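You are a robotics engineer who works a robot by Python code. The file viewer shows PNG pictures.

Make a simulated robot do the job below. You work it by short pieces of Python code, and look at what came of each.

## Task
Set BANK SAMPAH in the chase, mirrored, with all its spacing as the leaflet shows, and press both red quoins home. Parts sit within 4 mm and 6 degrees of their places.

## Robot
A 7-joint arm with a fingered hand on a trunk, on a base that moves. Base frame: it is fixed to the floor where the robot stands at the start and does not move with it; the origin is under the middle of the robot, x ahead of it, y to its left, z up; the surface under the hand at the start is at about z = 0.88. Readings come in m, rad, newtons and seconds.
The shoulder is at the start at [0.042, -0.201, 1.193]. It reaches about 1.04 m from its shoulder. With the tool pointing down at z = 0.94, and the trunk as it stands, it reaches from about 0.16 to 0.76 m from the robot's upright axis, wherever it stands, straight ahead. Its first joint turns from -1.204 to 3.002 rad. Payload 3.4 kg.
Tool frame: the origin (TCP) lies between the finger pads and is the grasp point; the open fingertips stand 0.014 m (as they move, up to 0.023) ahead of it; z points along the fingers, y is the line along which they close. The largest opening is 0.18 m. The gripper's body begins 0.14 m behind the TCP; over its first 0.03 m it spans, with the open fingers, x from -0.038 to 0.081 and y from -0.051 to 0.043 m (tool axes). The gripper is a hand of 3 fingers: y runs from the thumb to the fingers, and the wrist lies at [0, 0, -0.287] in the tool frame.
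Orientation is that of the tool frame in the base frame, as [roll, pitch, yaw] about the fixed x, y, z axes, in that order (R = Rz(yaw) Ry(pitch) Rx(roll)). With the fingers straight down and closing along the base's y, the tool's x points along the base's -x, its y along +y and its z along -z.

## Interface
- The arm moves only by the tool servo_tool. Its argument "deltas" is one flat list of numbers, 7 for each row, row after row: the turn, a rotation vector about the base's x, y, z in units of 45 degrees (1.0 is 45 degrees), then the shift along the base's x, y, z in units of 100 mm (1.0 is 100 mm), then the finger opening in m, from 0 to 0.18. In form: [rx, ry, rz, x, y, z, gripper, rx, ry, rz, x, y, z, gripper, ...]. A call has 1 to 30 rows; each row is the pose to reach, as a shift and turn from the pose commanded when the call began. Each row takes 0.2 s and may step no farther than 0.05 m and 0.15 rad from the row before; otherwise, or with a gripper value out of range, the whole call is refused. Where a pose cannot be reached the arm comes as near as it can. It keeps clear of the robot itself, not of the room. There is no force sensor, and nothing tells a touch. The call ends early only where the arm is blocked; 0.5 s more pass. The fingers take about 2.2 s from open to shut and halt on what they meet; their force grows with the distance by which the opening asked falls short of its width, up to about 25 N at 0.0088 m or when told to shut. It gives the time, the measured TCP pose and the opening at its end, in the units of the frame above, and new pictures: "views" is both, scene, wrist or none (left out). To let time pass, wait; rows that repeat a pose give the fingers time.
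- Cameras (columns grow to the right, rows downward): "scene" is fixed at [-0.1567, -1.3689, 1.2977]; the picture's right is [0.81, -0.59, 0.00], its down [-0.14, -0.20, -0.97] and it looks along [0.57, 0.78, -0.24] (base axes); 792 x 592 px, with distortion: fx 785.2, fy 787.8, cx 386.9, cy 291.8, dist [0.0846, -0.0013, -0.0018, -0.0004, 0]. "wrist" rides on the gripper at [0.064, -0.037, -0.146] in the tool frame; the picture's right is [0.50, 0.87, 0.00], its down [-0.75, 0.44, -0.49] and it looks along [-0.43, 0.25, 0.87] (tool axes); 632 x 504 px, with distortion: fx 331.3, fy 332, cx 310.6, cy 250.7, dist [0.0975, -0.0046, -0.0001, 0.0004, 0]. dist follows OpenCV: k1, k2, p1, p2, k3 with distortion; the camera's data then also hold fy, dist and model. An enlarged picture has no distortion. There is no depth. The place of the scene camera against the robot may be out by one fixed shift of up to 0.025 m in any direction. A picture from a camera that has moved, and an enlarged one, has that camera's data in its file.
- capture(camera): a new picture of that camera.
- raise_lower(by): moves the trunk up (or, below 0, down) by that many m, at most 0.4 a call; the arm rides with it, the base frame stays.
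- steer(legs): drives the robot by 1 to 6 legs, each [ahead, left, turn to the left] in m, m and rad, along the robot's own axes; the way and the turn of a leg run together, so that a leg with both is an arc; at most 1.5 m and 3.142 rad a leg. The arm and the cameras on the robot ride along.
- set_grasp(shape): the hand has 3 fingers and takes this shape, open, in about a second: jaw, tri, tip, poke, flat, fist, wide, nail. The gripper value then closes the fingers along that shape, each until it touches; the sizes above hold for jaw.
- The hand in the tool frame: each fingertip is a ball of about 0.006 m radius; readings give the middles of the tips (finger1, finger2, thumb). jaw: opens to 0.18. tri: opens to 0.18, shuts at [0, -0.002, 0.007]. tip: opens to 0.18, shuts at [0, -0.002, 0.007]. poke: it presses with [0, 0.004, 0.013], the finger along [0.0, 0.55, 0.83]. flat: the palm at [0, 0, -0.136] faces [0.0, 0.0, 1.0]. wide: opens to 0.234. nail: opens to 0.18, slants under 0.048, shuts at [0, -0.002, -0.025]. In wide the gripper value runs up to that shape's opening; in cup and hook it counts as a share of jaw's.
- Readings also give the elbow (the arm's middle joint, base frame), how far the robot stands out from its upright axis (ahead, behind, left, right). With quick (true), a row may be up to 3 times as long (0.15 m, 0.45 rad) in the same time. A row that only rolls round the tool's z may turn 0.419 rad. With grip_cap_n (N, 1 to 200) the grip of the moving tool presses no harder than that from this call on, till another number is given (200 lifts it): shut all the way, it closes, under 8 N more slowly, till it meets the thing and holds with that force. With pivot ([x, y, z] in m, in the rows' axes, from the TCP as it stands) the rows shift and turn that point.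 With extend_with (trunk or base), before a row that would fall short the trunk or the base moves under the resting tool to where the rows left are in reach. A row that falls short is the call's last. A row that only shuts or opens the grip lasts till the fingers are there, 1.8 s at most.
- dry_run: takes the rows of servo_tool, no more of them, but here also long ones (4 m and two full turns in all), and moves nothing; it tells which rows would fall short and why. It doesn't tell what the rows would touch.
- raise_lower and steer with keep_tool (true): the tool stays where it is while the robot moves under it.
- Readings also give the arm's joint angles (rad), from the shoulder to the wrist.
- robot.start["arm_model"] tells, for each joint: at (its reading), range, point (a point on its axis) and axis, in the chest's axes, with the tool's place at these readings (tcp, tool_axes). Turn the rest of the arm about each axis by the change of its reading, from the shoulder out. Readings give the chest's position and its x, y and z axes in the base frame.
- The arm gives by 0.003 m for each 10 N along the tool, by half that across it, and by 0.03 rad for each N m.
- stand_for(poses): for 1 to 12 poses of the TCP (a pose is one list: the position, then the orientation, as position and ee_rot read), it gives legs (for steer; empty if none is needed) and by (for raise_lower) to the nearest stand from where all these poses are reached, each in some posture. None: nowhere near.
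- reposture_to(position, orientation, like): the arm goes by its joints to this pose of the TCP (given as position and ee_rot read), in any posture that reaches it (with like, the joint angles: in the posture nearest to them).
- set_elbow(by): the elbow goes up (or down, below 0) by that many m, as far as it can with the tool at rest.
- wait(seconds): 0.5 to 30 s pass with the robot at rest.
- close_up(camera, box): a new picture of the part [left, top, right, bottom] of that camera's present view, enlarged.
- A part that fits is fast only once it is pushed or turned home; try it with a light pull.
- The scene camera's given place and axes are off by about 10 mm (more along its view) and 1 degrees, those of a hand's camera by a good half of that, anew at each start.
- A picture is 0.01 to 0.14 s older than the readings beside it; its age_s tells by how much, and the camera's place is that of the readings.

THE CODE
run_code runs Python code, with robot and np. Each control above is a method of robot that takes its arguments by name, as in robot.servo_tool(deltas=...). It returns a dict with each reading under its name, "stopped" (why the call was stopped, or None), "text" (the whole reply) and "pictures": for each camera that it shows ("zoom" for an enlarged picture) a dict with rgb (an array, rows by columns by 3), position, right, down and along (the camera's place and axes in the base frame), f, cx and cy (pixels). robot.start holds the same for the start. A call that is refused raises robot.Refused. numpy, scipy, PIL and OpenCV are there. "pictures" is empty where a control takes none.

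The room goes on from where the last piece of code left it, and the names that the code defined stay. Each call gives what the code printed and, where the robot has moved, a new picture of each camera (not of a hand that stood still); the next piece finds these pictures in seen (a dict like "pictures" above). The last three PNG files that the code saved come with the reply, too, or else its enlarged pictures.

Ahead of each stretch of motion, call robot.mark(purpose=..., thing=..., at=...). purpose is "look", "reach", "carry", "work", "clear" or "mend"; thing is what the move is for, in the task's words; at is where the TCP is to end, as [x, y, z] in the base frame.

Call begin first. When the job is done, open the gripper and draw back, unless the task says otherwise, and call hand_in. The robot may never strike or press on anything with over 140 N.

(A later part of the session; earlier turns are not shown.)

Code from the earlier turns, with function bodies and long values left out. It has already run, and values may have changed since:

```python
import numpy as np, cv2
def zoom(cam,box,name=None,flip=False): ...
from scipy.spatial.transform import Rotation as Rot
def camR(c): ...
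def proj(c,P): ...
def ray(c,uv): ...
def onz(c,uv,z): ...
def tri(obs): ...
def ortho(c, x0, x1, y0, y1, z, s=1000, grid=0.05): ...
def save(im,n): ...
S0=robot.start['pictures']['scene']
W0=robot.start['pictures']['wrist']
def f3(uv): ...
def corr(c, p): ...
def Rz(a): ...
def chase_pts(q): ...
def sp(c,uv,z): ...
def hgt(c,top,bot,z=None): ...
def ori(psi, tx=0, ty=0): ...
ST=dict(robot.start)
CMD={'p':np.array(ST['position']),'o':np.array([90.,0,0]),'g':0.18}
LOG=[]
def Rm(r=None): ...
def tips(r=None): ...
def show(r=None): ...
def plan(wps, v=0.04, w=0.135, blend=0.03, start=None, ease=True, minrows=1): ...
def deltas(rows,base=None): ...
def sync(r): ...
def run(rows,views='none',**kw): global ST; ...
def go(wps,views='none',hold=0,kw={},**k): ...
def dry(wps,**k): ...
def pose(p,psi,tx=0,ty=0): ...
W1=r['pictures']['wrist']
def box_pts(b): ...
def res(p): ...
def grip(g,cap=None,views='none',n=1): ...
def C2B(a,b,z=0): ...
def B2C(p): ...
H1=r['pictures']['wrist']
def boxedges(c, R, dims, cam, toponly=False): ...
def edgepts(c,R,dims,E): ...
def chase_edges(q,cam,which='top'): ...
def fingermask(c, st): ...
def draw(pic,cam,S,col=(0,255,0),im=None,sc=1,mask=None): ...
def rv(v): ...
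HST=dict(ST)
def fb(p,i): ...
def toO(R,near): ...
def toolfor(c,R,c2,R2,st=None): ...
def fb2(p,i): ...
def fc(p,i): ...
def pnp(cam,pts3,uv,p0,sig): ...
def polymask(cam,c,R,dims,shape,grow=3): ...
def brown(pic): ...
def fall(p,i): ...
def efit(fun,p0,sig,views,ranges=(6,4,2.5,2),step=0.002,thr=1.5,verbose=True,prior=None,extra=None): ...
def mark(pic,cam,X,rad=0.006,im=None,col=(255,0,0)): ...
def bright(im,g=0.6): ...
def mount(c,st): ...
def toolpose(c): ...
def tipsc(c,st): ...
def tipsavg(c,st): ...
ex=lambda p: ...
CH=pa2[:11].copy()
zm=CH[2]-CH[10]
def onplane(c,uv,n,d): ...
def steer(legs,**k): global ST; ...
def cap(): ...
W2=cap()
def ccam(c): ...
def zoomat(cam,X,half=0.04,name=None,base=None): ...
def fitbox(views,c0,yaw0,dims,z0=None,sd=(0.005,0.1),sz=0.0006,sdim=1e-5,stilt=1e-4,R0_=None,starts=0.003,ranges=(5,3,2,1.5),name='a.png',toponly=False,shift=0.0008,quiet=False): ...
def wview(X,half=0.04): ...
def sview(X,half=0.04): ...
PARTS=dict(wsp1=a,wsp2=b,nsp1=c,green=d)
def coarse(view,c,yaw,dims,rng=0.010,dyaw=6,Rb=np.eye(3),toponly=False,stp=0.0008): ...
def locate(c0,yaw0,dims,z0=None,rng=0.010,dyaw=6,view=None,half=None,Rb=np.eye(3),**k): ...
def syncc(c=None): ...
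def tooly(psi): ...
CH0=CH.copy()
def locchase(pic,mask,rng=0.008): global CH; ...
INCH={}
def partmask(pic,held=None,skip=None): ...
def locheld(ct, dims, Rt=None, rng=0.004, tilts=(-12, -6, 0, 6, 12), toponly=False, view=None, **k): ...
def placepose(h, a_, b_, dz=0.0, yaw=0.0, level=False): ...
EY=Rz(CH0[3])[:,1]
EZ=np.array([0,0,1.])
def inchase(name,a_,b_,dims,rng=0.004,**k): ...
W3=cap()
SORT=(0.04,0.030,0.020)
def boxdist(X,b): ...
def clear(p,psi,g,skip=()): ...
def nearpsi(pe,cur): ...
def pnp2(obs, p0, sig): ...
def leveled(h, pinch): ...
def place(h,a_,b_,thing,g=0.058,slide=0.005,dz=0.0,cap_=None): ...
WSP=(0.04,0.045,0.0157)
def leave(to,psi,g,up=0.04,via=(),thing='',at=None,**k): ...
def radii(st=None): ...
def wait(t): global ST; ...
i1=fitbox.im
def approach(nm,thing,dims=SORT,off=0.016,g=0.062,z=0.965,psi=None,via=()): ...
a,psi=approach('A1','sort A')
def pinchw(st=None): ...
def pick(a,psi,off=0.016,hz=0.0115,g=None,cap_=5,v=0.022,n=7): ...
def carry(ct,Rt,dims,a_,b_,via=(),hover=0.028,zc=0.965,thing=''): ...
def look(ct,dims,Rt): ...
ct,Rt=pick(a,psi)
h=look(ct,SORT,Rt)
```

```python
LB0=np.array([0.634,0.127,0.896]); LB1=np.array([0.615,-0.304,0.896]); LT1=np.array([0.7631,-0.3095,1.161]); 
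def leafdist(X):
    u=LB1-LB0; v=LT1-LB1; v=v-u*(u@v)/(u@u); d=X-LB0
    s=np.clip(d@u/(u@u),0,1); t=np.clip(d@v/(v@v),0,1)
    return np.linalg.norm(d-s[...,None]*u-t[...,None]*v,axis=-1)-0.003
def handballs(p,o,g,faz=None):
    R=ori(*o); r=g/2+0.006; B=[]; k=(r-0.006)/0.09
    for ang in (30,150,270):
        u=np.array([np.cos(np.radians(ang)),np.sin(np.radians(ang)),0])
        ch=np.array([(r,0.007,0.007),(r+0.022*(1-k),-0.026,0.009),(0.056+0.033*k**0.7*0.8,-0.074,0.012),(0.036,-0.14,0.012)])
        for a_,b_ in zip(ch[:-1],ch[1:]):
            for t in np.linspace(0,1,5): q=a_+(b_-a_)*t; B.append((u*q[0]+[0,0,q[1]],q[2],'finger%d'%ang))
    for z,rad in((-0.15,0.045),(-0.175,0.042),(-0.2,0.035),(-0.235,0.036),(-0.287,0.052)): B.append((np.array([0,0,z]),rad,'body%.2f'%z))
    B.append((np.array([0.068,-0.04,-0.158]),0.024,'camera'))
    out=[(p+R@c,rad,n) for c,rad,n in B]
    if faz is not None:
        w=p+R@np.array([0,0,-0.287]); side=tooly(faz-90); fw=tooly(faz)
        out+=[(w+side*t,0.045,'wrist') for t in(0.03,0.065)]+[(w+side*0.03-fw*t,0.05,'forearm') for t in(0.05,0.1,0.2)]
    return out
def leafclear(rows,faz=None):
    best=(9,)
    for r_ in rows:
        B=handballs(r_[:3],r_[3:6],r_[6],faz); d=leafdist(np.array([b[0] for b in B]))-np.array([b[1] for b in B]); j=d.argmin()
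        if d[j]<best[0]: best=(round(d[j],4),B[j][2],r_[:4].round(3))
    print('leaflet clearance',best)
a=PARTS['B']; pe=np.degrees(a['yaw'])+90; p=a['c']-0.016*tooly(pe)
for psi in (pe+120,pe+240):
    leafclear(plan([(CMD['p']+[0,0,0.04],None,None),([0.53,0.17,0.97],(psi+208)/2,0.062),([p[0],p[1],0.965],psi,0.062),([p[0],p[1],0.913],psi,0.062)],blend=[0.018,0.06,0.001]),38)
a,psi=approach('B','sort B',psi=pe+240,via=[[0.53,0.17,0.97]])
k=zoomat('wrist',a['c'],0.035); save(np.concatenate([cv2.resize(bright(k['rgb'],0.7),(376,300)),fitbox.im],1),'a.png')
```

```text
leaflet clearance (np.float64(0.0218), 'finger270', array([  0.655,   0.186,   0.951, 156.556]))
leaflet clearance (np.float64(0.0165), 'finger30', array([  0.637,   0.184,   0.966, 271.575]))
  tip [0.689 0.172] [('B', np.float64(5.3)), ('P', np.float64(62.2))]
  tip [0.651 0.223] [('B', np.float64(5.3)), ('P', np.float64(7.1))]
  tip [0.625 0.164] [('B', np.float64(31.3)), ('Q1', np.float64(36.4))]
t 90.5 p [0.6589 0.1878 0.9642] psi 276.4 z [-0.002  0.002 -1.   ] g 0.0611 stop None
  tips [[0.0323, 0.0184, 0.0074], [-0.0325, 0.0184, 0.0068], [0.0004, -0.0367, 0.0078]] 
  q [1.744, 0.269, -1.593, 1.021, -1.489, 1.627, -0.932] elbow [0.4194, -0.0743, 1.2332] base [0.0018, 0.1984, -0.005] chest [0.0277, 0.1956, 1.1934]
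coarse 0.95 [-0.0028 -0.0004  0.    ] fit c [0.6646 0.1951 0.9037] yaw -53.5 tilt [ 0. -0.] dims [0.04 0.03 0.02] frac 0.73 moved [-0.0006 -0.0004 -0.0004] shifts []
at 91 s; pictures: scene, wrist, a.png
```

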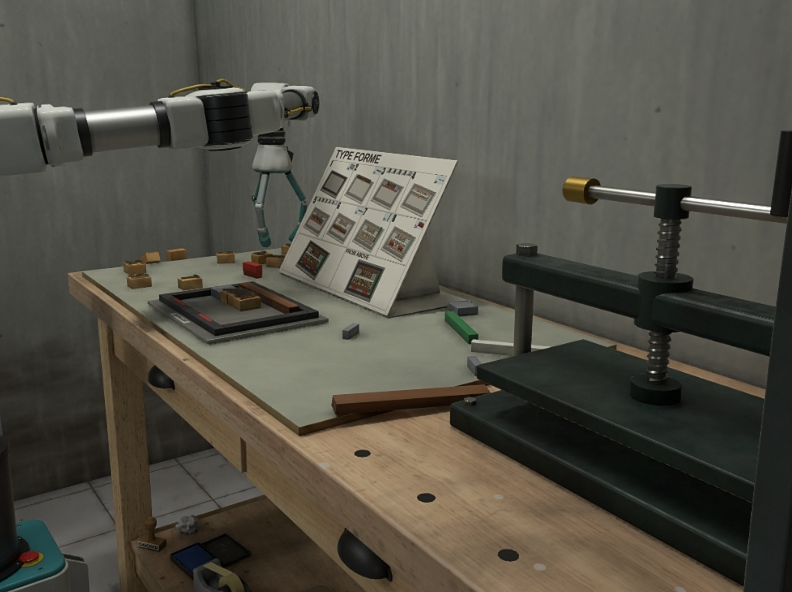

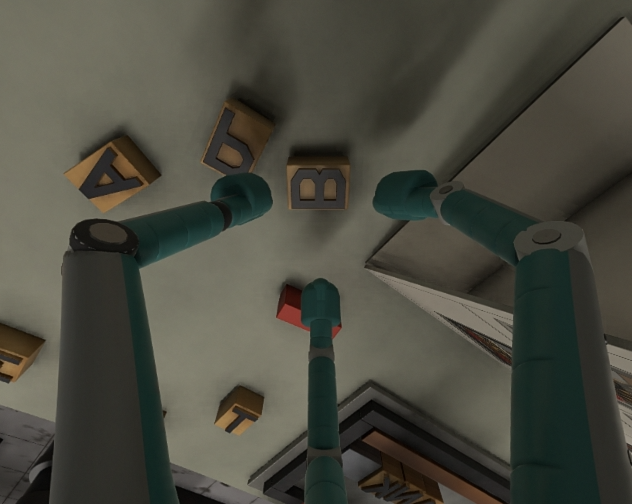

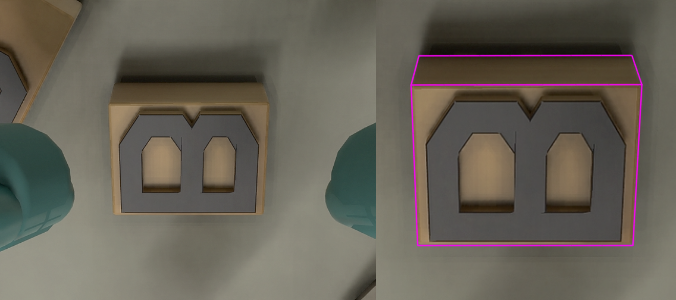

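```python
ct,Rt=pick(a,psi)
assert 0.044<pinchw()<0.0512
carry(ct,Rt,SORT,-0.060,-0.1503,thing='sort B',via=[[0.53,0.17,0.968]])
h=look(ct,SORT,Rt)
```

```text
t 94.4 width 0.0327 radii [0.0298 0.0042 0.0268] pinch 0.0489
t 98.6 width 0.0321 radii [0.0298 0.0024 0.0268] pinch 0.0489 q [1.682, 1.368, -1.51, 1.925, -1.534, 1.66, -2.03]
held coarse 0.72 frac 0.88 in tool [ 0.0147 -0.0079  0.0094] euler(base) [-3.5 -0.4 -1.6]
chase off [-0.0004 -0.0041  0.0004] yaw 0.10 frac 0.73 sd [0.0004 0.0003 0.0002]
at 99 s; pictures: scene, wrist, a.png
```

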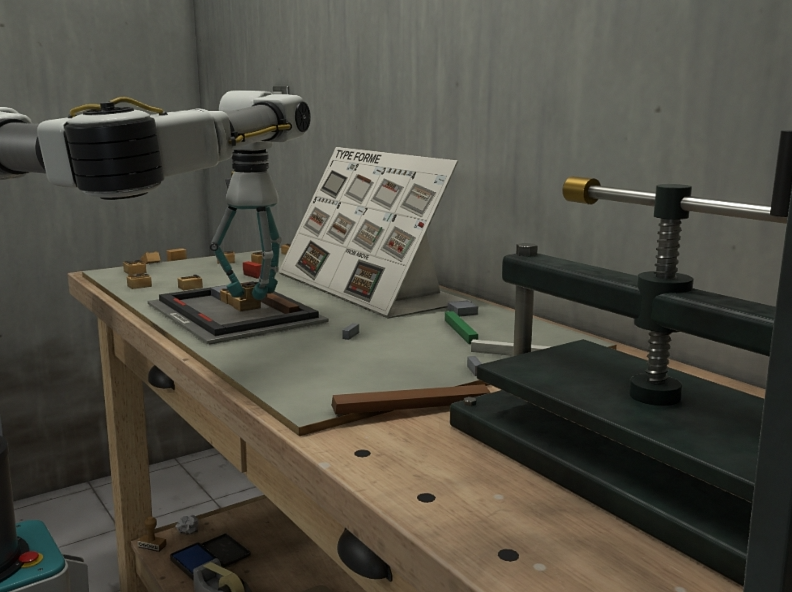

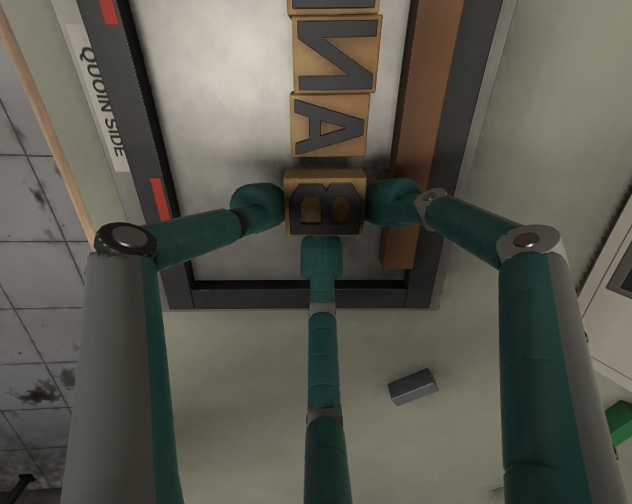

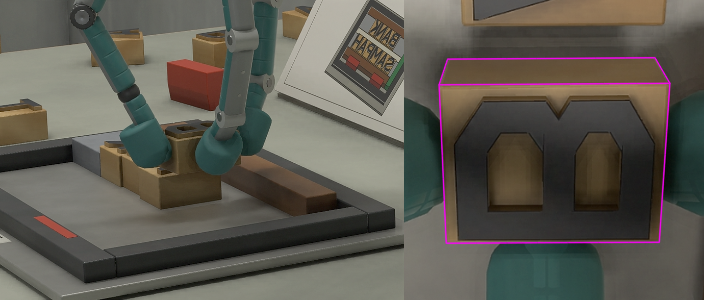

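```python
inchase('A1',-0.0586,-0.1204,SORT,rng=0.006); i1=fitbox.im
inchase('N',-0.056,-0.0903,SORT,rng=0.006); i2=fitbox.im
save(np.concatenate([locchase.im,np.r_[cv2.resize(i1,(252,252)),cv2.resize(i2,(252,252))]],1),'a.png')
print(toolpose(cap())[0],ST['position'])
```

```text
A1 a -58.3 b -120.6 yaw -0.2  | head -38.3 left -105.6 right -135.6 frac 0.73
N a -56.0 b -90.4 yaw 0.1  | head -36.0 left -75.4 right -105.4 frac 0.93
[ 0.4343 -0.1681  0.9487] [0.4341, -0.1649, 0.9476]
at 99 s; pictures: a.png
```

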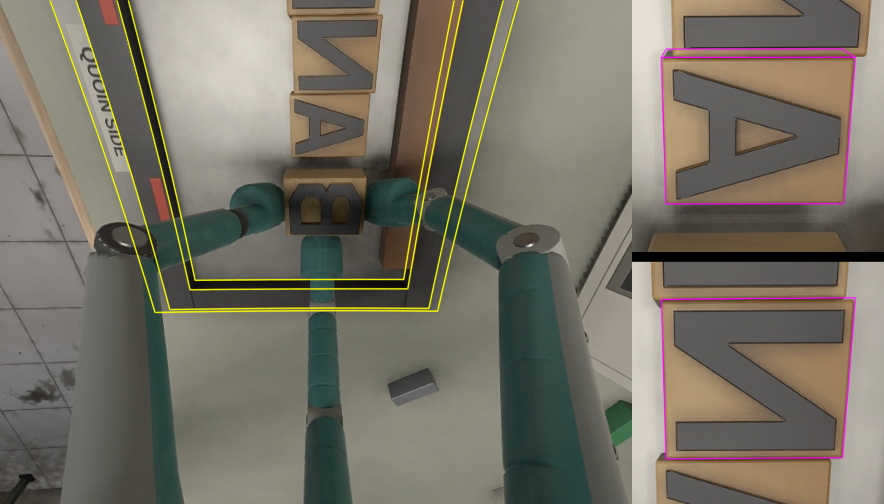

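```python
place(h,-0.060,-0.1497,'sort B',g=0.056)
inchase('B',-0.060,-0.1505,SORT); del PARTS['B']
def tilted(psi,az,deg):
    # lean the wrist toward azimuth az
    return toO(rv(np.radians(deg)*tooly(az+90))@ori(psi),psi)
a=PARTS['wsp1']; print(a['c'],np.degrees(a['yaw']))
for pe in (73,253):
  for psi in (pe%120+120*k for k in range(4)):
    if psi>385 or psi<60: continue
    for t in (0,4,7):
        o=tilted(psi,253,t); p=np.r_[a['c'][:2]-0.001*tooly(pe)[:2],0.912]
        print(pe,psi,t,end=' '); leafclear([np.r_[p+[0,0,dz],o,0.062] for dz in (0,0.015,0.03)],5)
```

```text
t 100.0 p [ 0.4351 -0.1602  0.9193] psi 327.9 z [ 0.002  0.001 -1.   ] g 0.0316 stop None
  tips [[0.0243, 0.0159, 0.0066], [-0.0033, 0.0017, 0.0069], [0.0, -0.0256, 0.007]] 
  q [1.632, 1.363, -1.529, 1.932, -1.566, 1.602, -2.018] elbow [0.1501, -0.3728, 1.2003] base [0.0018, 0.1984, -0.005] chest [0.0241, 0.1905, 1.1992]
t 101.9 p [ 0.4341 -0.1582  0.9195] psi 328.2 z [ 0.003  0.003 -1.   ] g 0.0579 stop None
  tips [[0.0308, 0.0163, 0.0066], [-0.0297, 0.0172, 0.0076], [0.0003, -0.0337, 0.0066]] 
  q [1.63, 1.36, -1.531, 1.934, -1.566, 1.602, -2.016] elbow [0.1509, -0.3725, 1.1995] base [0.0018, 0.1984, -0.005] chest [0.0237, 0.1907, 1.1992]
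chase off [-0.0002 -0.0022 -0.0004] yaw 0.10 frac 0.82 sd [0.0003 0.0003 0.0002]
B a -59.9 b -150.8 yaw -0.5  | head -39.9 left -135.8 right -165.8 frac 0.62
[ 0.7503 -0.3416  0.9018] -17.027573751620803
73 73 0 leaflet clearance (np.float64(-0.0105), 'body-0.17', array([ 0.75 , -0.343,  0.942, 73.   ]))
73 73 4 leaflet clearance (np.float64(-0.0049), 'finger30', array([ 0.75 , -0.343,  0.942, 73.   ]))
73 73 7 leaflet clearance (np.float64(-0.0039), 'finger30', array([ 0.75 , -0.343,  0.942, 73.   ]))
73 193 0 leaflet clearance (np.float64(-0.0105), 'body-0.17', array([  0.75 ,  -0.343,   0.942, 193.   ]))
73 193 4 leaflet clearance (np.float64(-0.0049), 'finger150', array([  0.75 ,  -0.343,   0.942, 193.061]))
73 193 7 leaflet clearance (np.float64(-0.0039), 'finger150', array([  0.75 ,  -0.343,   0.942, 193.186]))
73 313 0 leaflet clearance (np.float64(-0.0105), 'body-0.17', array([  0.75 ,  -0.343,   0.942, 313.   ]))
73 313 4 leaflet clearance (np.float64(-0.0049), 'finger270', array([  0.75 ,  -0.343,   0.942, 312.939]))
73 313 7 leaflet clearance (np.float64(-0.0039), 'finger270', array([  0.75 ,  -0.343,   0.942, 312.814]))
253 133 0 leaflet clearance (np.float64(-0.0122), 'body-0.17', array([  0.751,  -0.341,   0.942, 133.   ]))
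253 133 4 leaflet clearance (np.float64(-0.0017), 'body-0.15', array([  0.751,  -0.341,   0.942, 132.939]))
253 133 7 leaflet clearance (np.float64(0.0045), 'body-0.15', array([  0.751,  -0.341,   0.942, 132.814]))
253 253 0 leaflet clearance (np.float64(-0.0122), 'body-0.17', array([  0.751,  -0.341,   0.942, 253.   ]))
253 253 4 leaflet clearance (np.float64(-0.0017), 'body-0.15', array([  0.751,  -0.341,   0.942, 253.   ]))
253 253 7 leaflet clearance (np.float64(0.0045), 'body-0.15', array([  0.751,  -0.341,   0.942, 253.   ]))
253 373 0 leaflet clearance (np.float64(-0.0122), 'camera', array([  0.751,  -0.341,   0.912, 373.   ]))
253 373 4 leaflet clearance (np.float64(-0.0087), 'camera', array([  0.751,  -0.341,   0.912, 373.061]))
253 373 7 leaflet clearance (np.float64(-0.0062), 'camera', array([  0.751,  -0.341,   0.912, 373.186]))
at 102 s; pictures: scene, wrist, a.png
```

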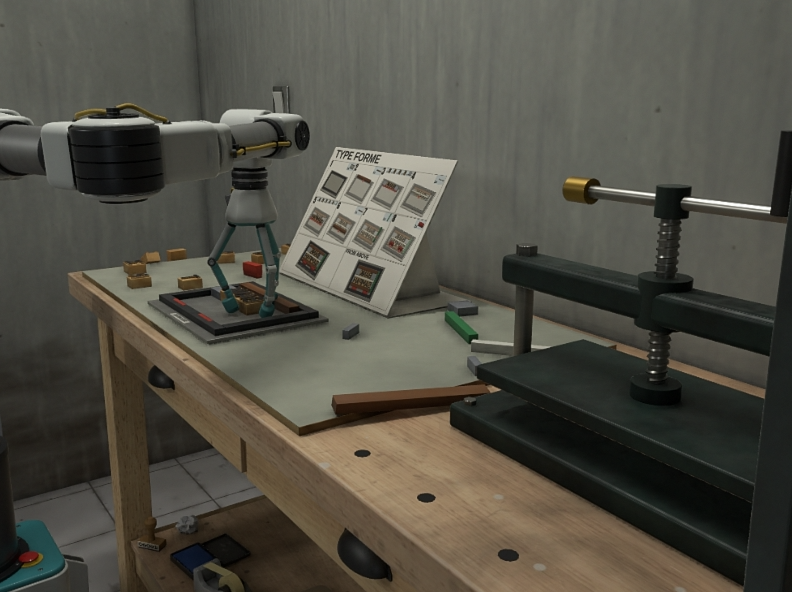

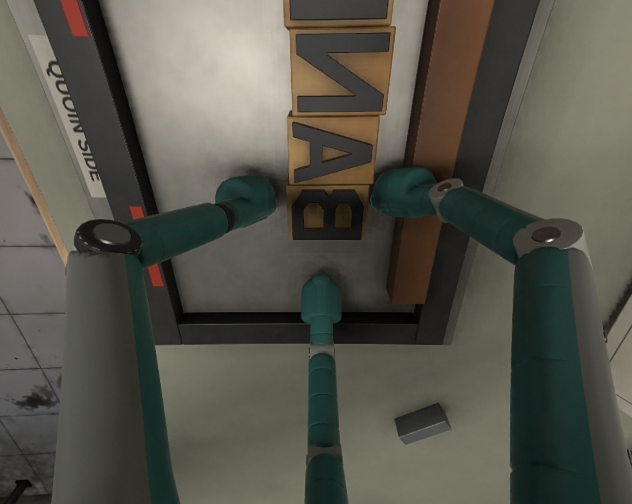

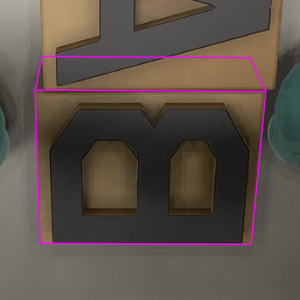

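```python
def pinchpose(c,pe,tilt,psi,hz,dims,L=0.0145,pin=0.0):
    # two-finger pinch through the point hz above the part's underside; wrist leans toward azimuth pe
    o=tilted(psi,pe,tilt); R=ori(*o); Lv=rv(np.radians(tilt)*tooly(pe+90))@tooly(pe)
    X=np.r_[c[:2]+pin*tooly(pe)[:2],c[2]-dims[2]/2+hz]
    return X-L*Lv-0.0072*R[:,2],o
a=PARTS['wsp1']
for t in (15,20,25):
    p,o=pinchpose(a['c'],253,t,133,0.011,WSP); print(t,p,o)
    leafclear([np.r_[p+d,o,0.062] for d in ([0,0,0],[0,-0.004,0.015],[0,-0.012,0.035],[-0.01,-0.03,0.05])],0)
    print([ (b[0]-[0,0,zm]).round(4) for b in handballs(p,o,0.062)[0:45:15]])
```

```text
15 [ 0.7539 -0.33    0.9156] [132.1325  -7.6307 -12.9525]
leaflet clearance (np.float64(0.0184), 'body-0.15', array([  0.754,  -0.33 ,   0.916, 132.133]))
[array([ 0.7186, -0.336 ,  0.01  ]), array([ 0.7649, -0.2941,  0.0244]), array([ 0.7798, -0.3547,  0.01  ])]
20 [ 0.7536 -0.3309  0.9166] [131.4333 -10.3141 -17.2294]
leaflet clearance (np.float64(0.0279), 'finger150', array([  0.744,  -0.361,   0.967, 131.433]))
[array([ 0.7186, -0.3359,  0.0097]), array([ 0.7645, -0.2954,  0.0286]), array([ 0.7799, -0.3546,  0.0097])]
25 [ 0.7533 -0.3319  0.9176] [130.5014 -13.1243 -21.469 ]
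leaflet clearance (np.float64(0.03), 'finger150', array([  0.743,  -0.362,   0.968, 130.501]))
[array([ 0.7186, -0.3358,  0.0093]), array([ 0.764 , -0.297 ,  0.0328]), array([ 0.7799, -0.3545,  0.0093])]
at 102 s; pictures: none, as the robot has not moved
```

```python
p,o=pinchpose(a['c'],253,20,133,0.011,WSP)
robot.mark(purpose='reach',thing='second wide grey spacer',at=[float(x) for x in p])
syncc()
wp=[(CMD['p']+[0,0,0.045],None,None),([0.53,-0.085,0.99],240,0.062)]
leafclear(plan(wp,blend=0.02),40)
go(wp,blend=0.02)
steer([[0,-0.35,0.005]]); show()
wp=[([0.66,-0.43,0.99],[170,-6,-6],None),(p+[-0.004,-0.018,0.045],o,None)]
leafclear(plan(wp,blend=0.06),5); dry(wp+[(p,o,None)])
```

```text
leaflet clearance (np.float64(0.0976), 'finger30', array([  0.53 ,  -0.085,   0.99 , 240.   ]))
t 107.7 p [ 0.5312 -0.4293  0.9917] psi 240.3 z [-0.003 -0.005 -1.   ] g 0.0589 stop None
  tips [[0.0324, 0.0176, 0.0079], [-0.0311, 0.0176, 0.008], [0.0005, -0.037, 0.0083]] 
  q [1.766, 1.009, -1.515, 1.658, -1.497, 1.731, -0.393] elbow [0.2713, -0.6625, 1.2258] base [-0.0014, -0.1508, 0.0] chest [0.0255, -0.159, 1.1959]
leaflet clearance (np.float64(0.0123), 'finger150', array([  0.716,  -0.38 ,   0.972, 146.047]))
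every row is in reach
fingertips at the last pose, as now bent (base frame): [[0.718, -0.339, 0.902], [0.764, -0.299, 0.92], [0.779, -0.357, 0.902]]
at 108 s; pictures: scene, wrist
```

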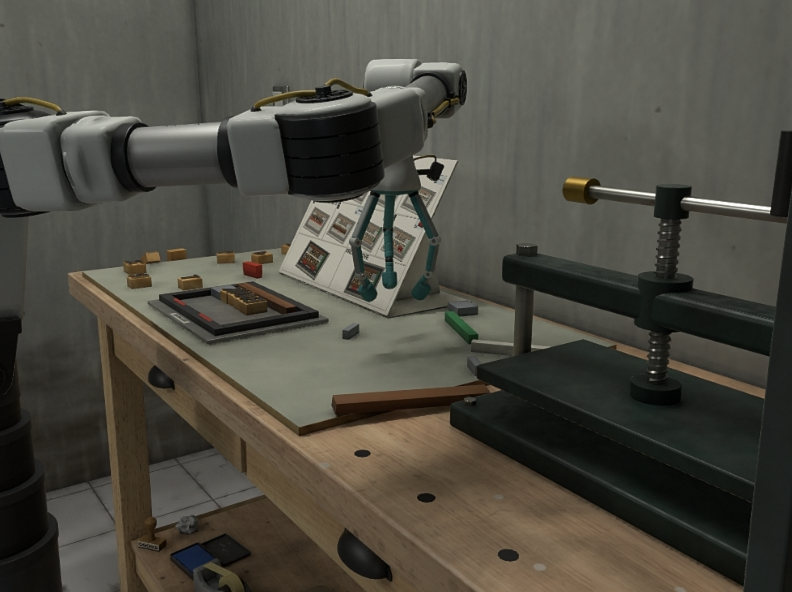

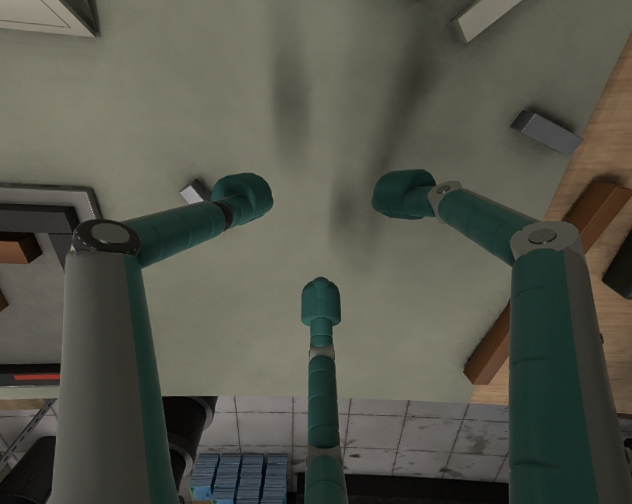

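```python
W7=cap(); W7ST=dict(ST); NSP=(0.04,0.011,0.0157)
print('leaflet corner',onz(ccam(W7),[(97,37)],0.896),tri([(ccam(W7),(97,37)),(ccam(S0),(386,317))]))
P=onz(ccam(W7),[(522,128),(576,148)],zm+0.0157); X=P.mean(0); yw=np.arctan2(*(P[0]-P[1])[1::-1])
PARTS['nsp2']=locate(X[:2],yw,NSP,dyaw=12,sdim=0.001); i1=fitbox.im
wp=[([0.72,-0.435,0.98],[150,-8,-12],None),(p+[-0.002,-0.016,0.04],o,None)]
leafclear(plan(wp,blend=0.04),5)
syncc(); go(wp,views='both',blend=0.04); show()
a=PARTS['wsp1']=locate(a['c'][:2],a['yaw'],WSP,rng=0.006)
save(np.concatenate([i1,fitbox.im],1),'a.png')
```

```text
leaflet corner [[ 0.6165 -0.2955  0.896 ]] (array([ 0.6164, -0.2954,  0.8959]), [np.float64(0.00012508646170855114), np.float64(0.00012508646170837214)])
coarse 0.77 [ 0.002  -0.0004  0.    ] fit c [ 0.5623 -0.5828  0.9019] yaw 64.5 tilt [ 0. -0.] dims [0.0396 0.0116 0.0154] frac 0.83 moved [-0.0002 -0.0013 -0.    ] shifts []
leaflet clearance (np.float64(0.0288), 'finger150', array([  0.752,  -0.347,   0.957, 131.433]))
t 111.4 p [ 0.7534 -0.349   0.9573] psi 134.4 z [ 0.1    0.324 -0.941] g 0.0589 stop None
  tips [[0.0324, 0.0176, 0.0079], [-0.0311, 0.0176, 0.008], [0.0005, -0.037, 0.0083]] 
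  q [1.618, 0.583, -1.442, 0.792, -1.37, 1.47, 1.023] elbow [0.3798, -0.542, 1.1924] base [-0.0014, -0.1509, 0.0] chest [0.0259, -0.1576, 1.1962]
coarse 0.95 [ 0.0004 -0.0012  0.    ] fit c [ 0.7508 -0.3419  0.9012] yaw -16.9 tilt [-0.  0.] dims [0.04   0.045  0.0157] frac 0.65 moved [ 0.0001  0.0009 -0.0007] shifts []
at 111 s; pictures: scene, wrist, a.png
```

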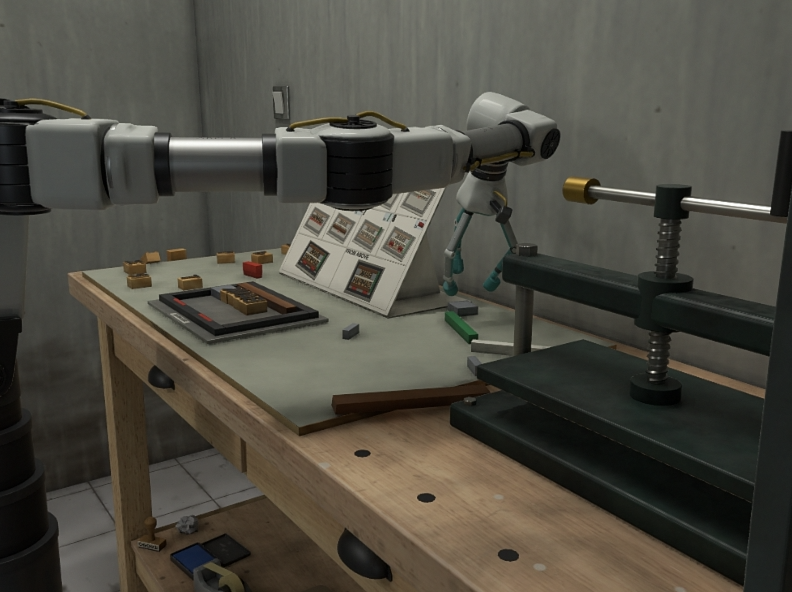

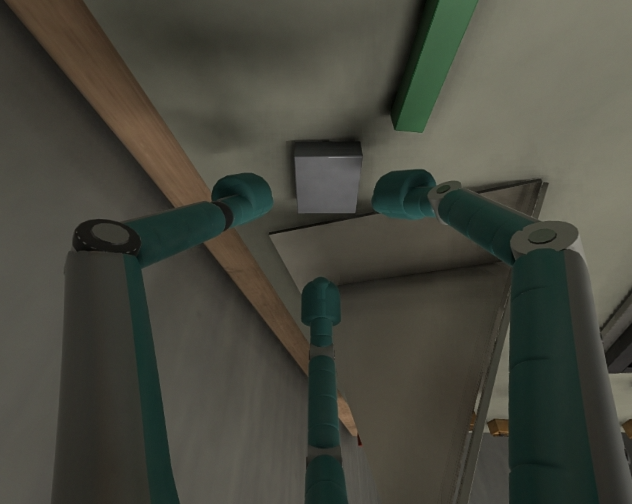

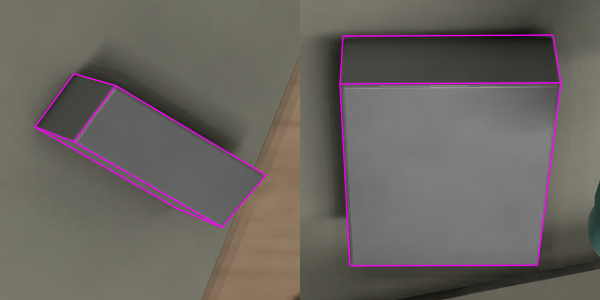

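```python
pe=np.degrees(a['yaw'])+270
p,o=pinchpose(a['c'],pe,20,pe-120,0.0105,WSP); print(p,o)
syncc(); go([(p+[0,-0.002,0.018],o,None),(p,o,None)],v=0.018,blend=0.01)
grip(0.040,6,'both',n=5); show(); print('width',ST['grip_width'],'radii',radii())
R=ori(*o); Rt=R.T@Rz(np.pi)@a['R']; ct=(a['c']-p)@R
h=locheld(ct,WSP,Rt,tilts=(0,)); print(ct); print((tipsc(cap(),ST)-h['c'])@h['R'])
```

```text
[ 0.7541 -0.3312  0.9156] [131.5031 -10.3141 -17.2294]
t 114.9 p [ 0.7547 -0.3316  0.9138] psi 134.5 z [ 0.101  0.326 -0.94 ] g 0.0405 stop None
  tips [[0.0243, 0.0147, 0.0072], [-0.0137, 0.0077, 0.0045], [0.0003, -0.0263, 0.0073]] 
  q [1.559, 0.565, -1.447, 0.803, -1.381, 1.401, 1.03] elbow [0.3831, -0.5328, 1.1701] base [-0.0014, -0.1509, 0.0] chest [0.026, -0.1575, 1.1962]
width 0.0405 radii [0.0284 0.0157 0.0263]
held coarse 0.76 frac 0.94 in tool [ 0.0112 -0.0064  0.0104] euler(base) [  1.1  -0.3 161.7]
[ 0.0133 -0.0077  0.0097]
[[ 0.0248  0.0024  0.0026]
 [ 0.0004 -0.0246  0.0158]
 [-0.0227  0.0011  0.0029]]
at 115 s; pictures: scene, wrist, a.png
```

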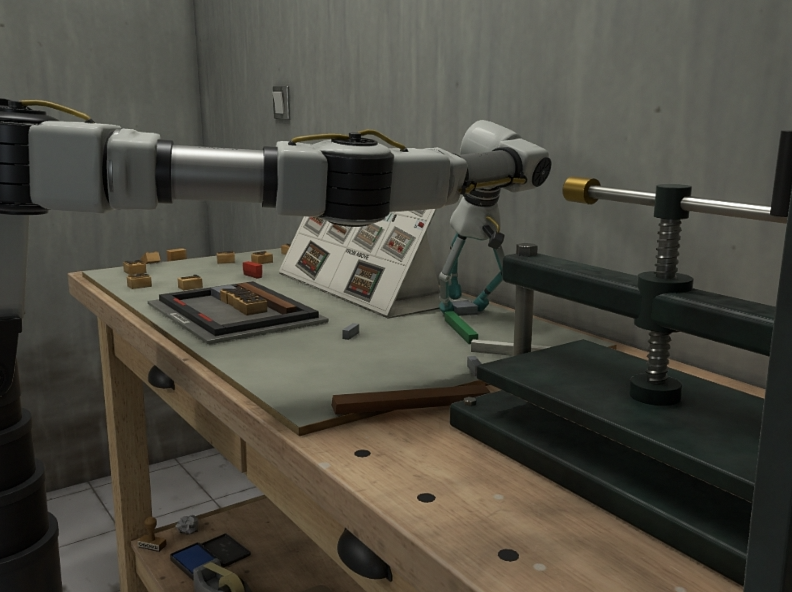

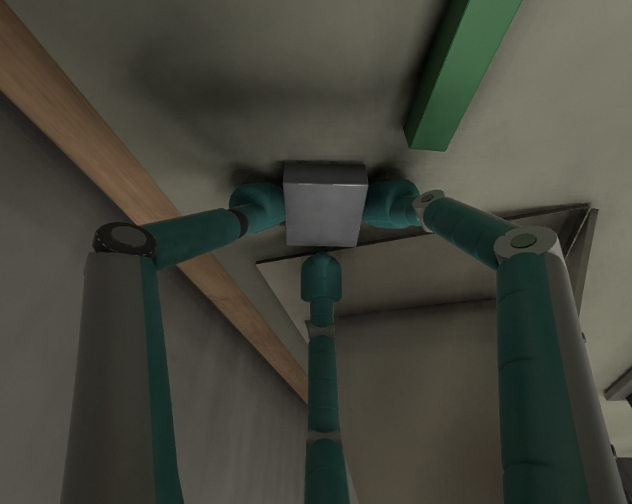

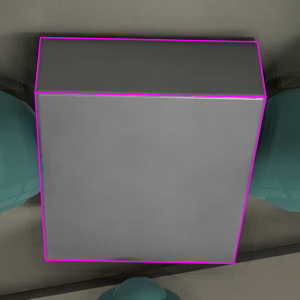

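```python
def placepose(h,a_,b_,dz=0.0,yaw=0.0,level=False,o0=None):
    c2=C2B(a_,b_,h['dims'][2]/2+dz); o0=CMD['o'] if o0 is None else o0
    if level: R2=Rz(CH[3]+yaw)@h['Rt'].T
    else:
        Ro=ori(*o0)@h['Rt']; y=np.arctan2(Ro[1,0]-Ro[0,1],Ro[0,0]+Ro[1,1]); d=(CH[3]+yaw-y+np.pi)%(2*np.pi)-np.pi
        R2=Rz(d)@ori(*o0)
    return c2-R2@h['ct'],toO(R2,o0[0])
o0=CMD['o'].copy(); CH=CH0.copy()
p,o=placepose(h,-0.060,-0.1885,o0=o0+[195,0,0]); print(p,o)
robot.mark(purpose='carry',thing='second wide grey spacer',at=[float(x) for x in p])
syncc(); s=CMD['p'].copy()
go([(s+[0,-0.003,0.02],None,None)],v=0.008,ease=False); print(ST['grip_width'],radii())
wp=[(s+[-0.002,-0.016,0.045],None,None),([0.715,-0.42,0.975],None,None),([0.53,-0.41,0.975],o0+[80,0,0],None),(np.r_[p[:2]-0.003*EY[:2],0.968],o,None),(p-0.003*EY+0.03*EZ,o,None)]
leafclear(plan(wp,blend=[0.02,0.04,0.08,0.02]),15)
assert ST['grip_width']>0.03 and radii().max()>0.026
go(wp,views='both',blend=[0.02,0.04,0.08,0.02]); show()
h=look(h['ct'],WSP,h['Rt'])
```

```text
[ 0.4351 -0.19    0.9227] [327.7412 -10.3141 -17.2294]
0.0422 [0.0282 0.0202 0.029 ]
leaflet clearance (np.float64(0.0324), 'finger150', array([  0.754,  -0.345,   0.951, 131.503]))
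t 123.5 p [ 0.4336 -0.1918  0.956 ] psi 331.1 z [-0.003 -0.345 -0.939] g 0.0416 stop None
  tips [[0.0238, 0.0151, 0.0075], [-0.0175, 0.0096, 0.0049], [0.0, -0.0281, 0.0078]] 
  q [1.866, 0.307, -1.796, 1.752, -1.433, 1.733, -1.208] elbow [0.4049, -0.4393, 1.2925] base [-0.0014, -0.1509, 0.0] chest [0.0214, -0.1561, 1.21]
held coarse 0.68 frac 0.89 in tool [ 0.0119 -0.0069  0.0107] euler(base) [ 4.7 -0.3 -1.8]
chase off [-0.0008 -0.0035 -0.0009] yaw 0.15 frac 0.88 sd [0.0004 0.0005 0.0002]
at 123 s; pictures: scene, wrist, a.png
```

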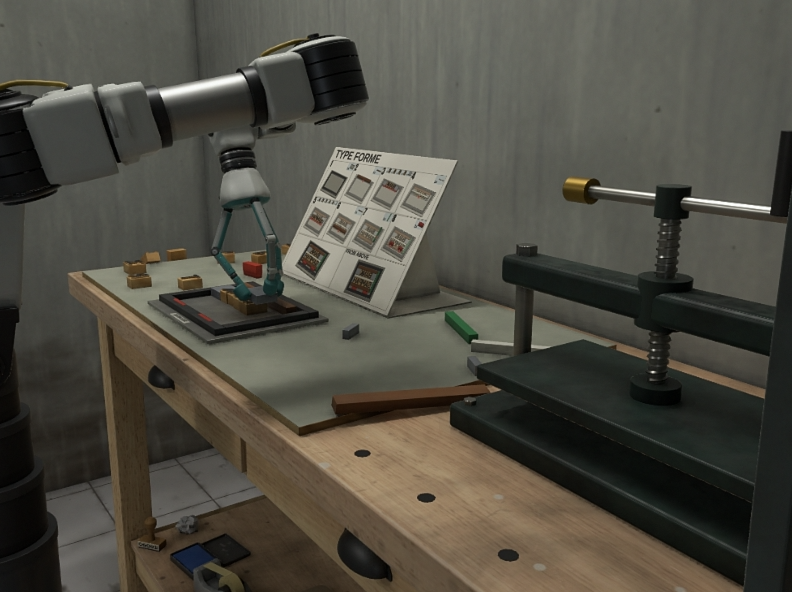

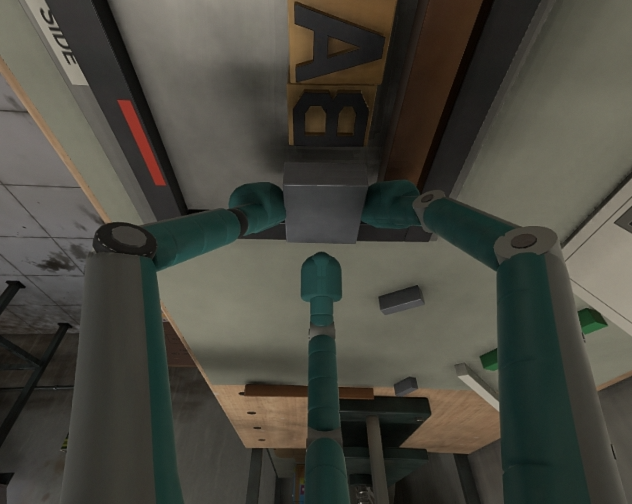

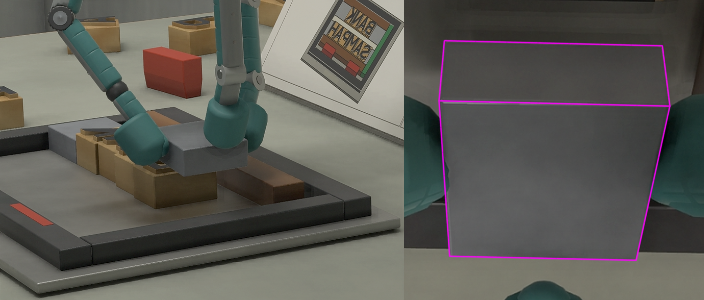

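```python
inchase('B',-0.060,-0.1508,SORT)
assert abs(INCH['B'][1]+0.1505)<0.0015
T=tipsc(cap(),ST); hl=leveled(h,(T[0]+T[2])/2)
place(hl,-0.060,-0.1872,'second wide grey spacer',g=0.056)
inchase('wspR',-0.060,-0.188,WSP); del PARTS['wsp1']
WH=(0.014,0.21,0.0157)
P=onz(ccam(W2),[(213,117),(204,134),(0,0),(0,30)],zm+0.0157); print(P)
```

```text
B a -59.8 b -150.6 yaw -0.1  | head -39.8 left -135.6 right -165.6 frac 0.67
t 125.1 p [ 0.4354 -0.1905  0.9238] psi 330.9 z [-0.003 -0.345 -0.939] g 0.0412 stop None
  tips [[0.0238, 0.0151, 0.0075], [-0.0168, 0.0094, 0.0057], [0.0003, -0.0266, 0.0074]] 
  q [1.819, 0.295, -1.822, 1.74, -1.478, 1.7, -1.199] elbow [0.4091, -0.4368, 1.2737] base [-0.0014, -0.1509, 0.0] chest [0.0214, -0.1563, 1.21]
t 126.5 p [ 0.4347 -0.1905  0.9229] psi 330.9 z [-0.003 -0.344 -0.939] g 0.0568 stop None
  tips [[0.0289, 0.0162, 0.0065], [-0.0298, 0.017, 0.0072], [-0.0002, -0.0342, 0.007]] 
  q [1.819, 0.295, -1.822, 1.744, -1.478, 1.698, -1.197] elbow [0.4091, -0.4368, 1.2737] base [-0.0014, -0.1509, 0.0] chest [0.0209, -0.1563, 1.21]
chase off [-0.0007 -0.0026  0.0013] yaw 0.13 frac 0.71 sd [0.0004 0.0004 0.0002]
wspR a -58.9 b -188.6 yaw 0.0  | head -38.9 left -166.1 right -211.1 frac 0.50
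[[ 0.6118 -0.5127  0.9098]
 [ 0.6248 -0.5056  0.9098]
 [ 0.6904 -0.6155  0.9098]
 [ 0.7035 -0.6055  0.9098]]
at 127 s; pictures: scene, wrist, a.png
```

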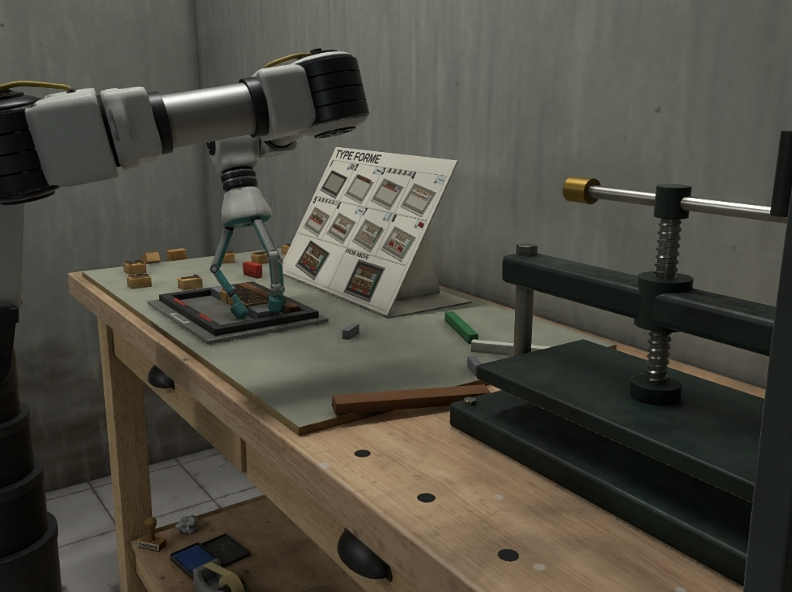

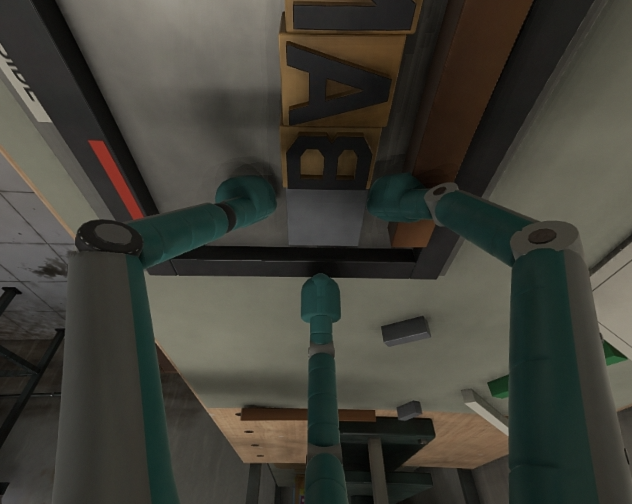

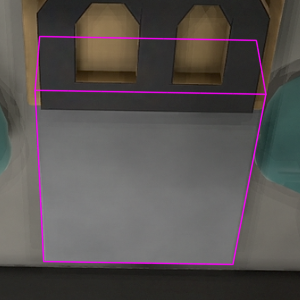

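```python
X=np.array([0.6824,-0.592,0.9]); psi=217.8
wp=[(CMD['p']+[0,0,0.045],None,None),([0.53,-0.40,0.985],[280,-4,-7],0.05),([0.66,-0.555,0.985],225,None),(np.r_[X[:2]+0.009*tooly(psi)[:2],0.975],psi,None)]
leafclear(plan(wp,blend=[0.018,0.06,0.04]),20); dry(wp+[([0.675,-0.598,0.912],psi,None)],blend=[0.018,0.06,0.04,0.001])
robot.mark(purpose='reach',thing='white spacing strip',at=[0.675,-0.598,0.912])
syncc(); go(wp,views='both',blend=[0.018,0.06,0.04]); show()
pic=cap(); a=locate(X[:2],np.radians(37.8),WH,view=(pic,fingermask(pic,ST)),rng=0.008,dyaw=3,sdim=0.0007)
save(draw(pic,ccam(pic),edgepts(a['c'],a['R'],a['dims'],boxedges(a['c'],a['R'],a['dims'],pic['position'])),sc=1.5),'a.png')
```

```text
leaflet clearance (np.float64(0.0898), 'camera', array([  0.543,  -0.413,   0.984, 274.697]))
every row is in reach
fingertips at the last pose, as now bent (base frame): [[0.68, -0.629, 0.906], [0.644, -0.583, 0.905], [0.702, -0.575, 0.905]]
t 130.8 p [ 0.6756 -0.5955  0.9721] psi 217.7 z [-0.001 -0.001 -1.   ] g 0.051 stop None
  tips [[0.027, 0.0161, 0.0073], [-0.0271, 0.0158, 0.0067], [0.0001, -0.0321, 0.0079]] 
  q [1.777, 0.827, -1.775, 0.817, -1.438, 1.576, -0.677] elbow [0.3172, -0.6152, 1.257] base [-0.0014, -0.1509, 0.0] chest [0.0194, -0.1606, 1.2216]
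coarse 0.91 [ 0.0008 -0.0048  0.    ] fit c [ 0.6829 -0.5964  0.902 ] yaw 36.5 tilt [0. 0.] dims [0.0136 0.2101 0.0157] frac 0.75 moved [-0.0003  0.0004  0.0001] shifts []
at 131 s; pictures: scene, wrist, a.png
```

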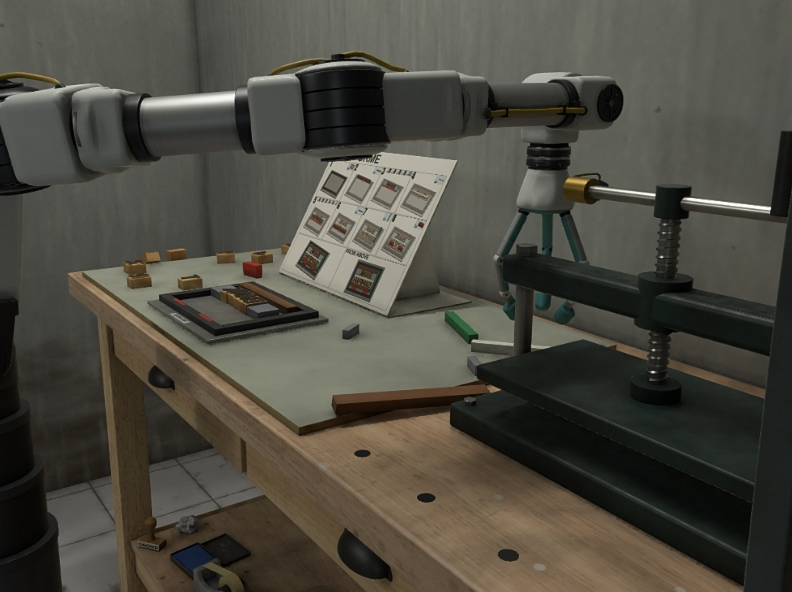

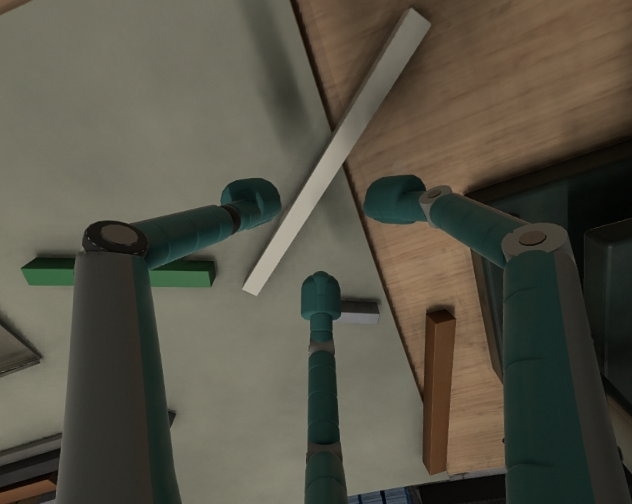

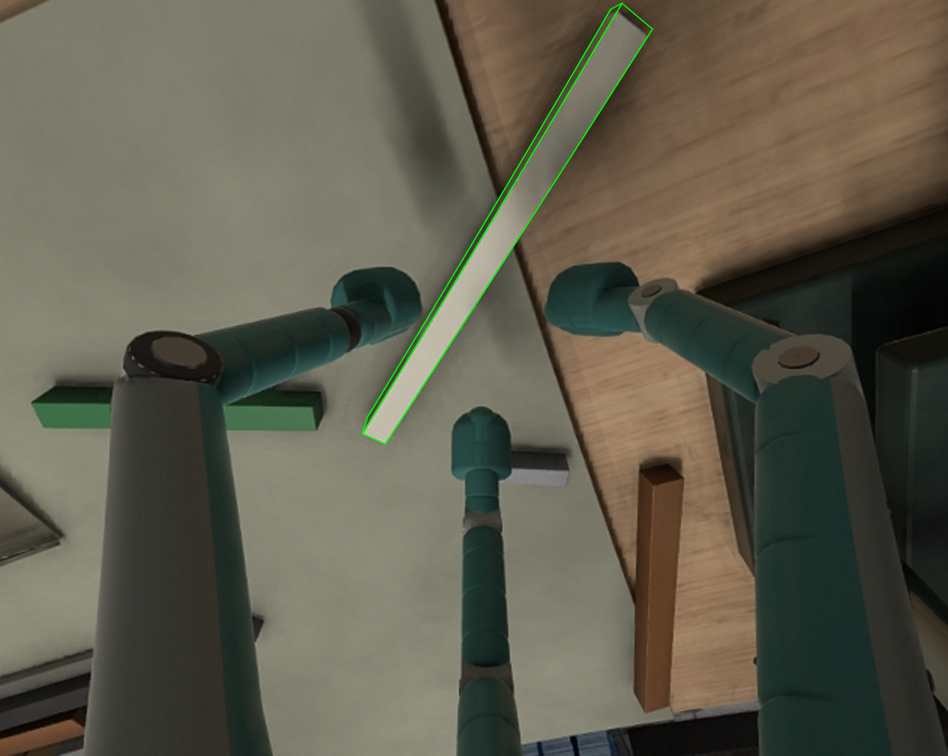

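```python
W8=pic; W8ST=dict(ST)
WH=(0.014,0.21,0.0157)
psi=np.degrees(a['yaw'])+180; c=a['c']+0.0012*tooly(psi-90); p=c+0.009*tooly(psi); p[2]=zm+0.0100+0.0072
syncc(); go([(p+[0,0,0.026],psi,None),(p,psi,None)],v=0.022,blend=0.012)
grip(0,6,'both',n=6); print('width',ST['grip_width'],ST['fingertips'])
R=ori(psi); ct=(c-p)@R; Rt=R.T@a['R']
def locbar(ct,Rt,dims,rng=0.004,name='a.png',dyaw=5):
    pic=cap(); p,R=toolpose(pic); c=p+R@ct; Rb=R@Rt; view=(pic,fingermask(pic,ST)); best=None
    for t in (-4,-2,0,2,4):
        Rq=Rb@Rot.from_euler('x',t,degrees=True).as_matrix(); sc,c1_,y=coarse(view,c,0,dims,rng,dyaw,Rq)
        if best is None or sc>best[0]: best=(sc,c1_,y,Rq)
    h=fitbox([view],best[1],best[2],dims,starts=0,ranges=(3,2,1.5),R0_=best[3],stilt=0.04,sz=0.0008,quiet=True,name=None)
    h['ct']=(h['c']-p)@R; h['Rt']=R.T@h['R']
    print('bar coarse %.2f frac %.2f'%(best[0],h['frac']),'in tool',h['ct'],'euler(base)',Rot.from_matrix(h['R']).as_euler('xyz',degrees=True).round(1))
    locbar.im=draw(pic,ccam(pic),edgepts(h['c'],h['R'],dims,boxedges(h['c'],h['R'],dims,pic['position'])),sc=1.5)
    if name: save(locbar.im,name)
    return h
h=locbar(ct,Rt,WH); print(ct)
```

```text
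width 0.0174 [[0.0083, 0.006, 0.0053], [-0.0074, 0.0062, 0.0048], [0.0004, -0.0159, 0.007]]
bar coarse 0.79 frac 0.76 in tool [-0.0008 -0.0056  0.0098] euler(base) [-1.1  2.2 37.6]
[-0.     -0.009   0.0093]
at 135 s; pictures: scene, wrist, a.png
```

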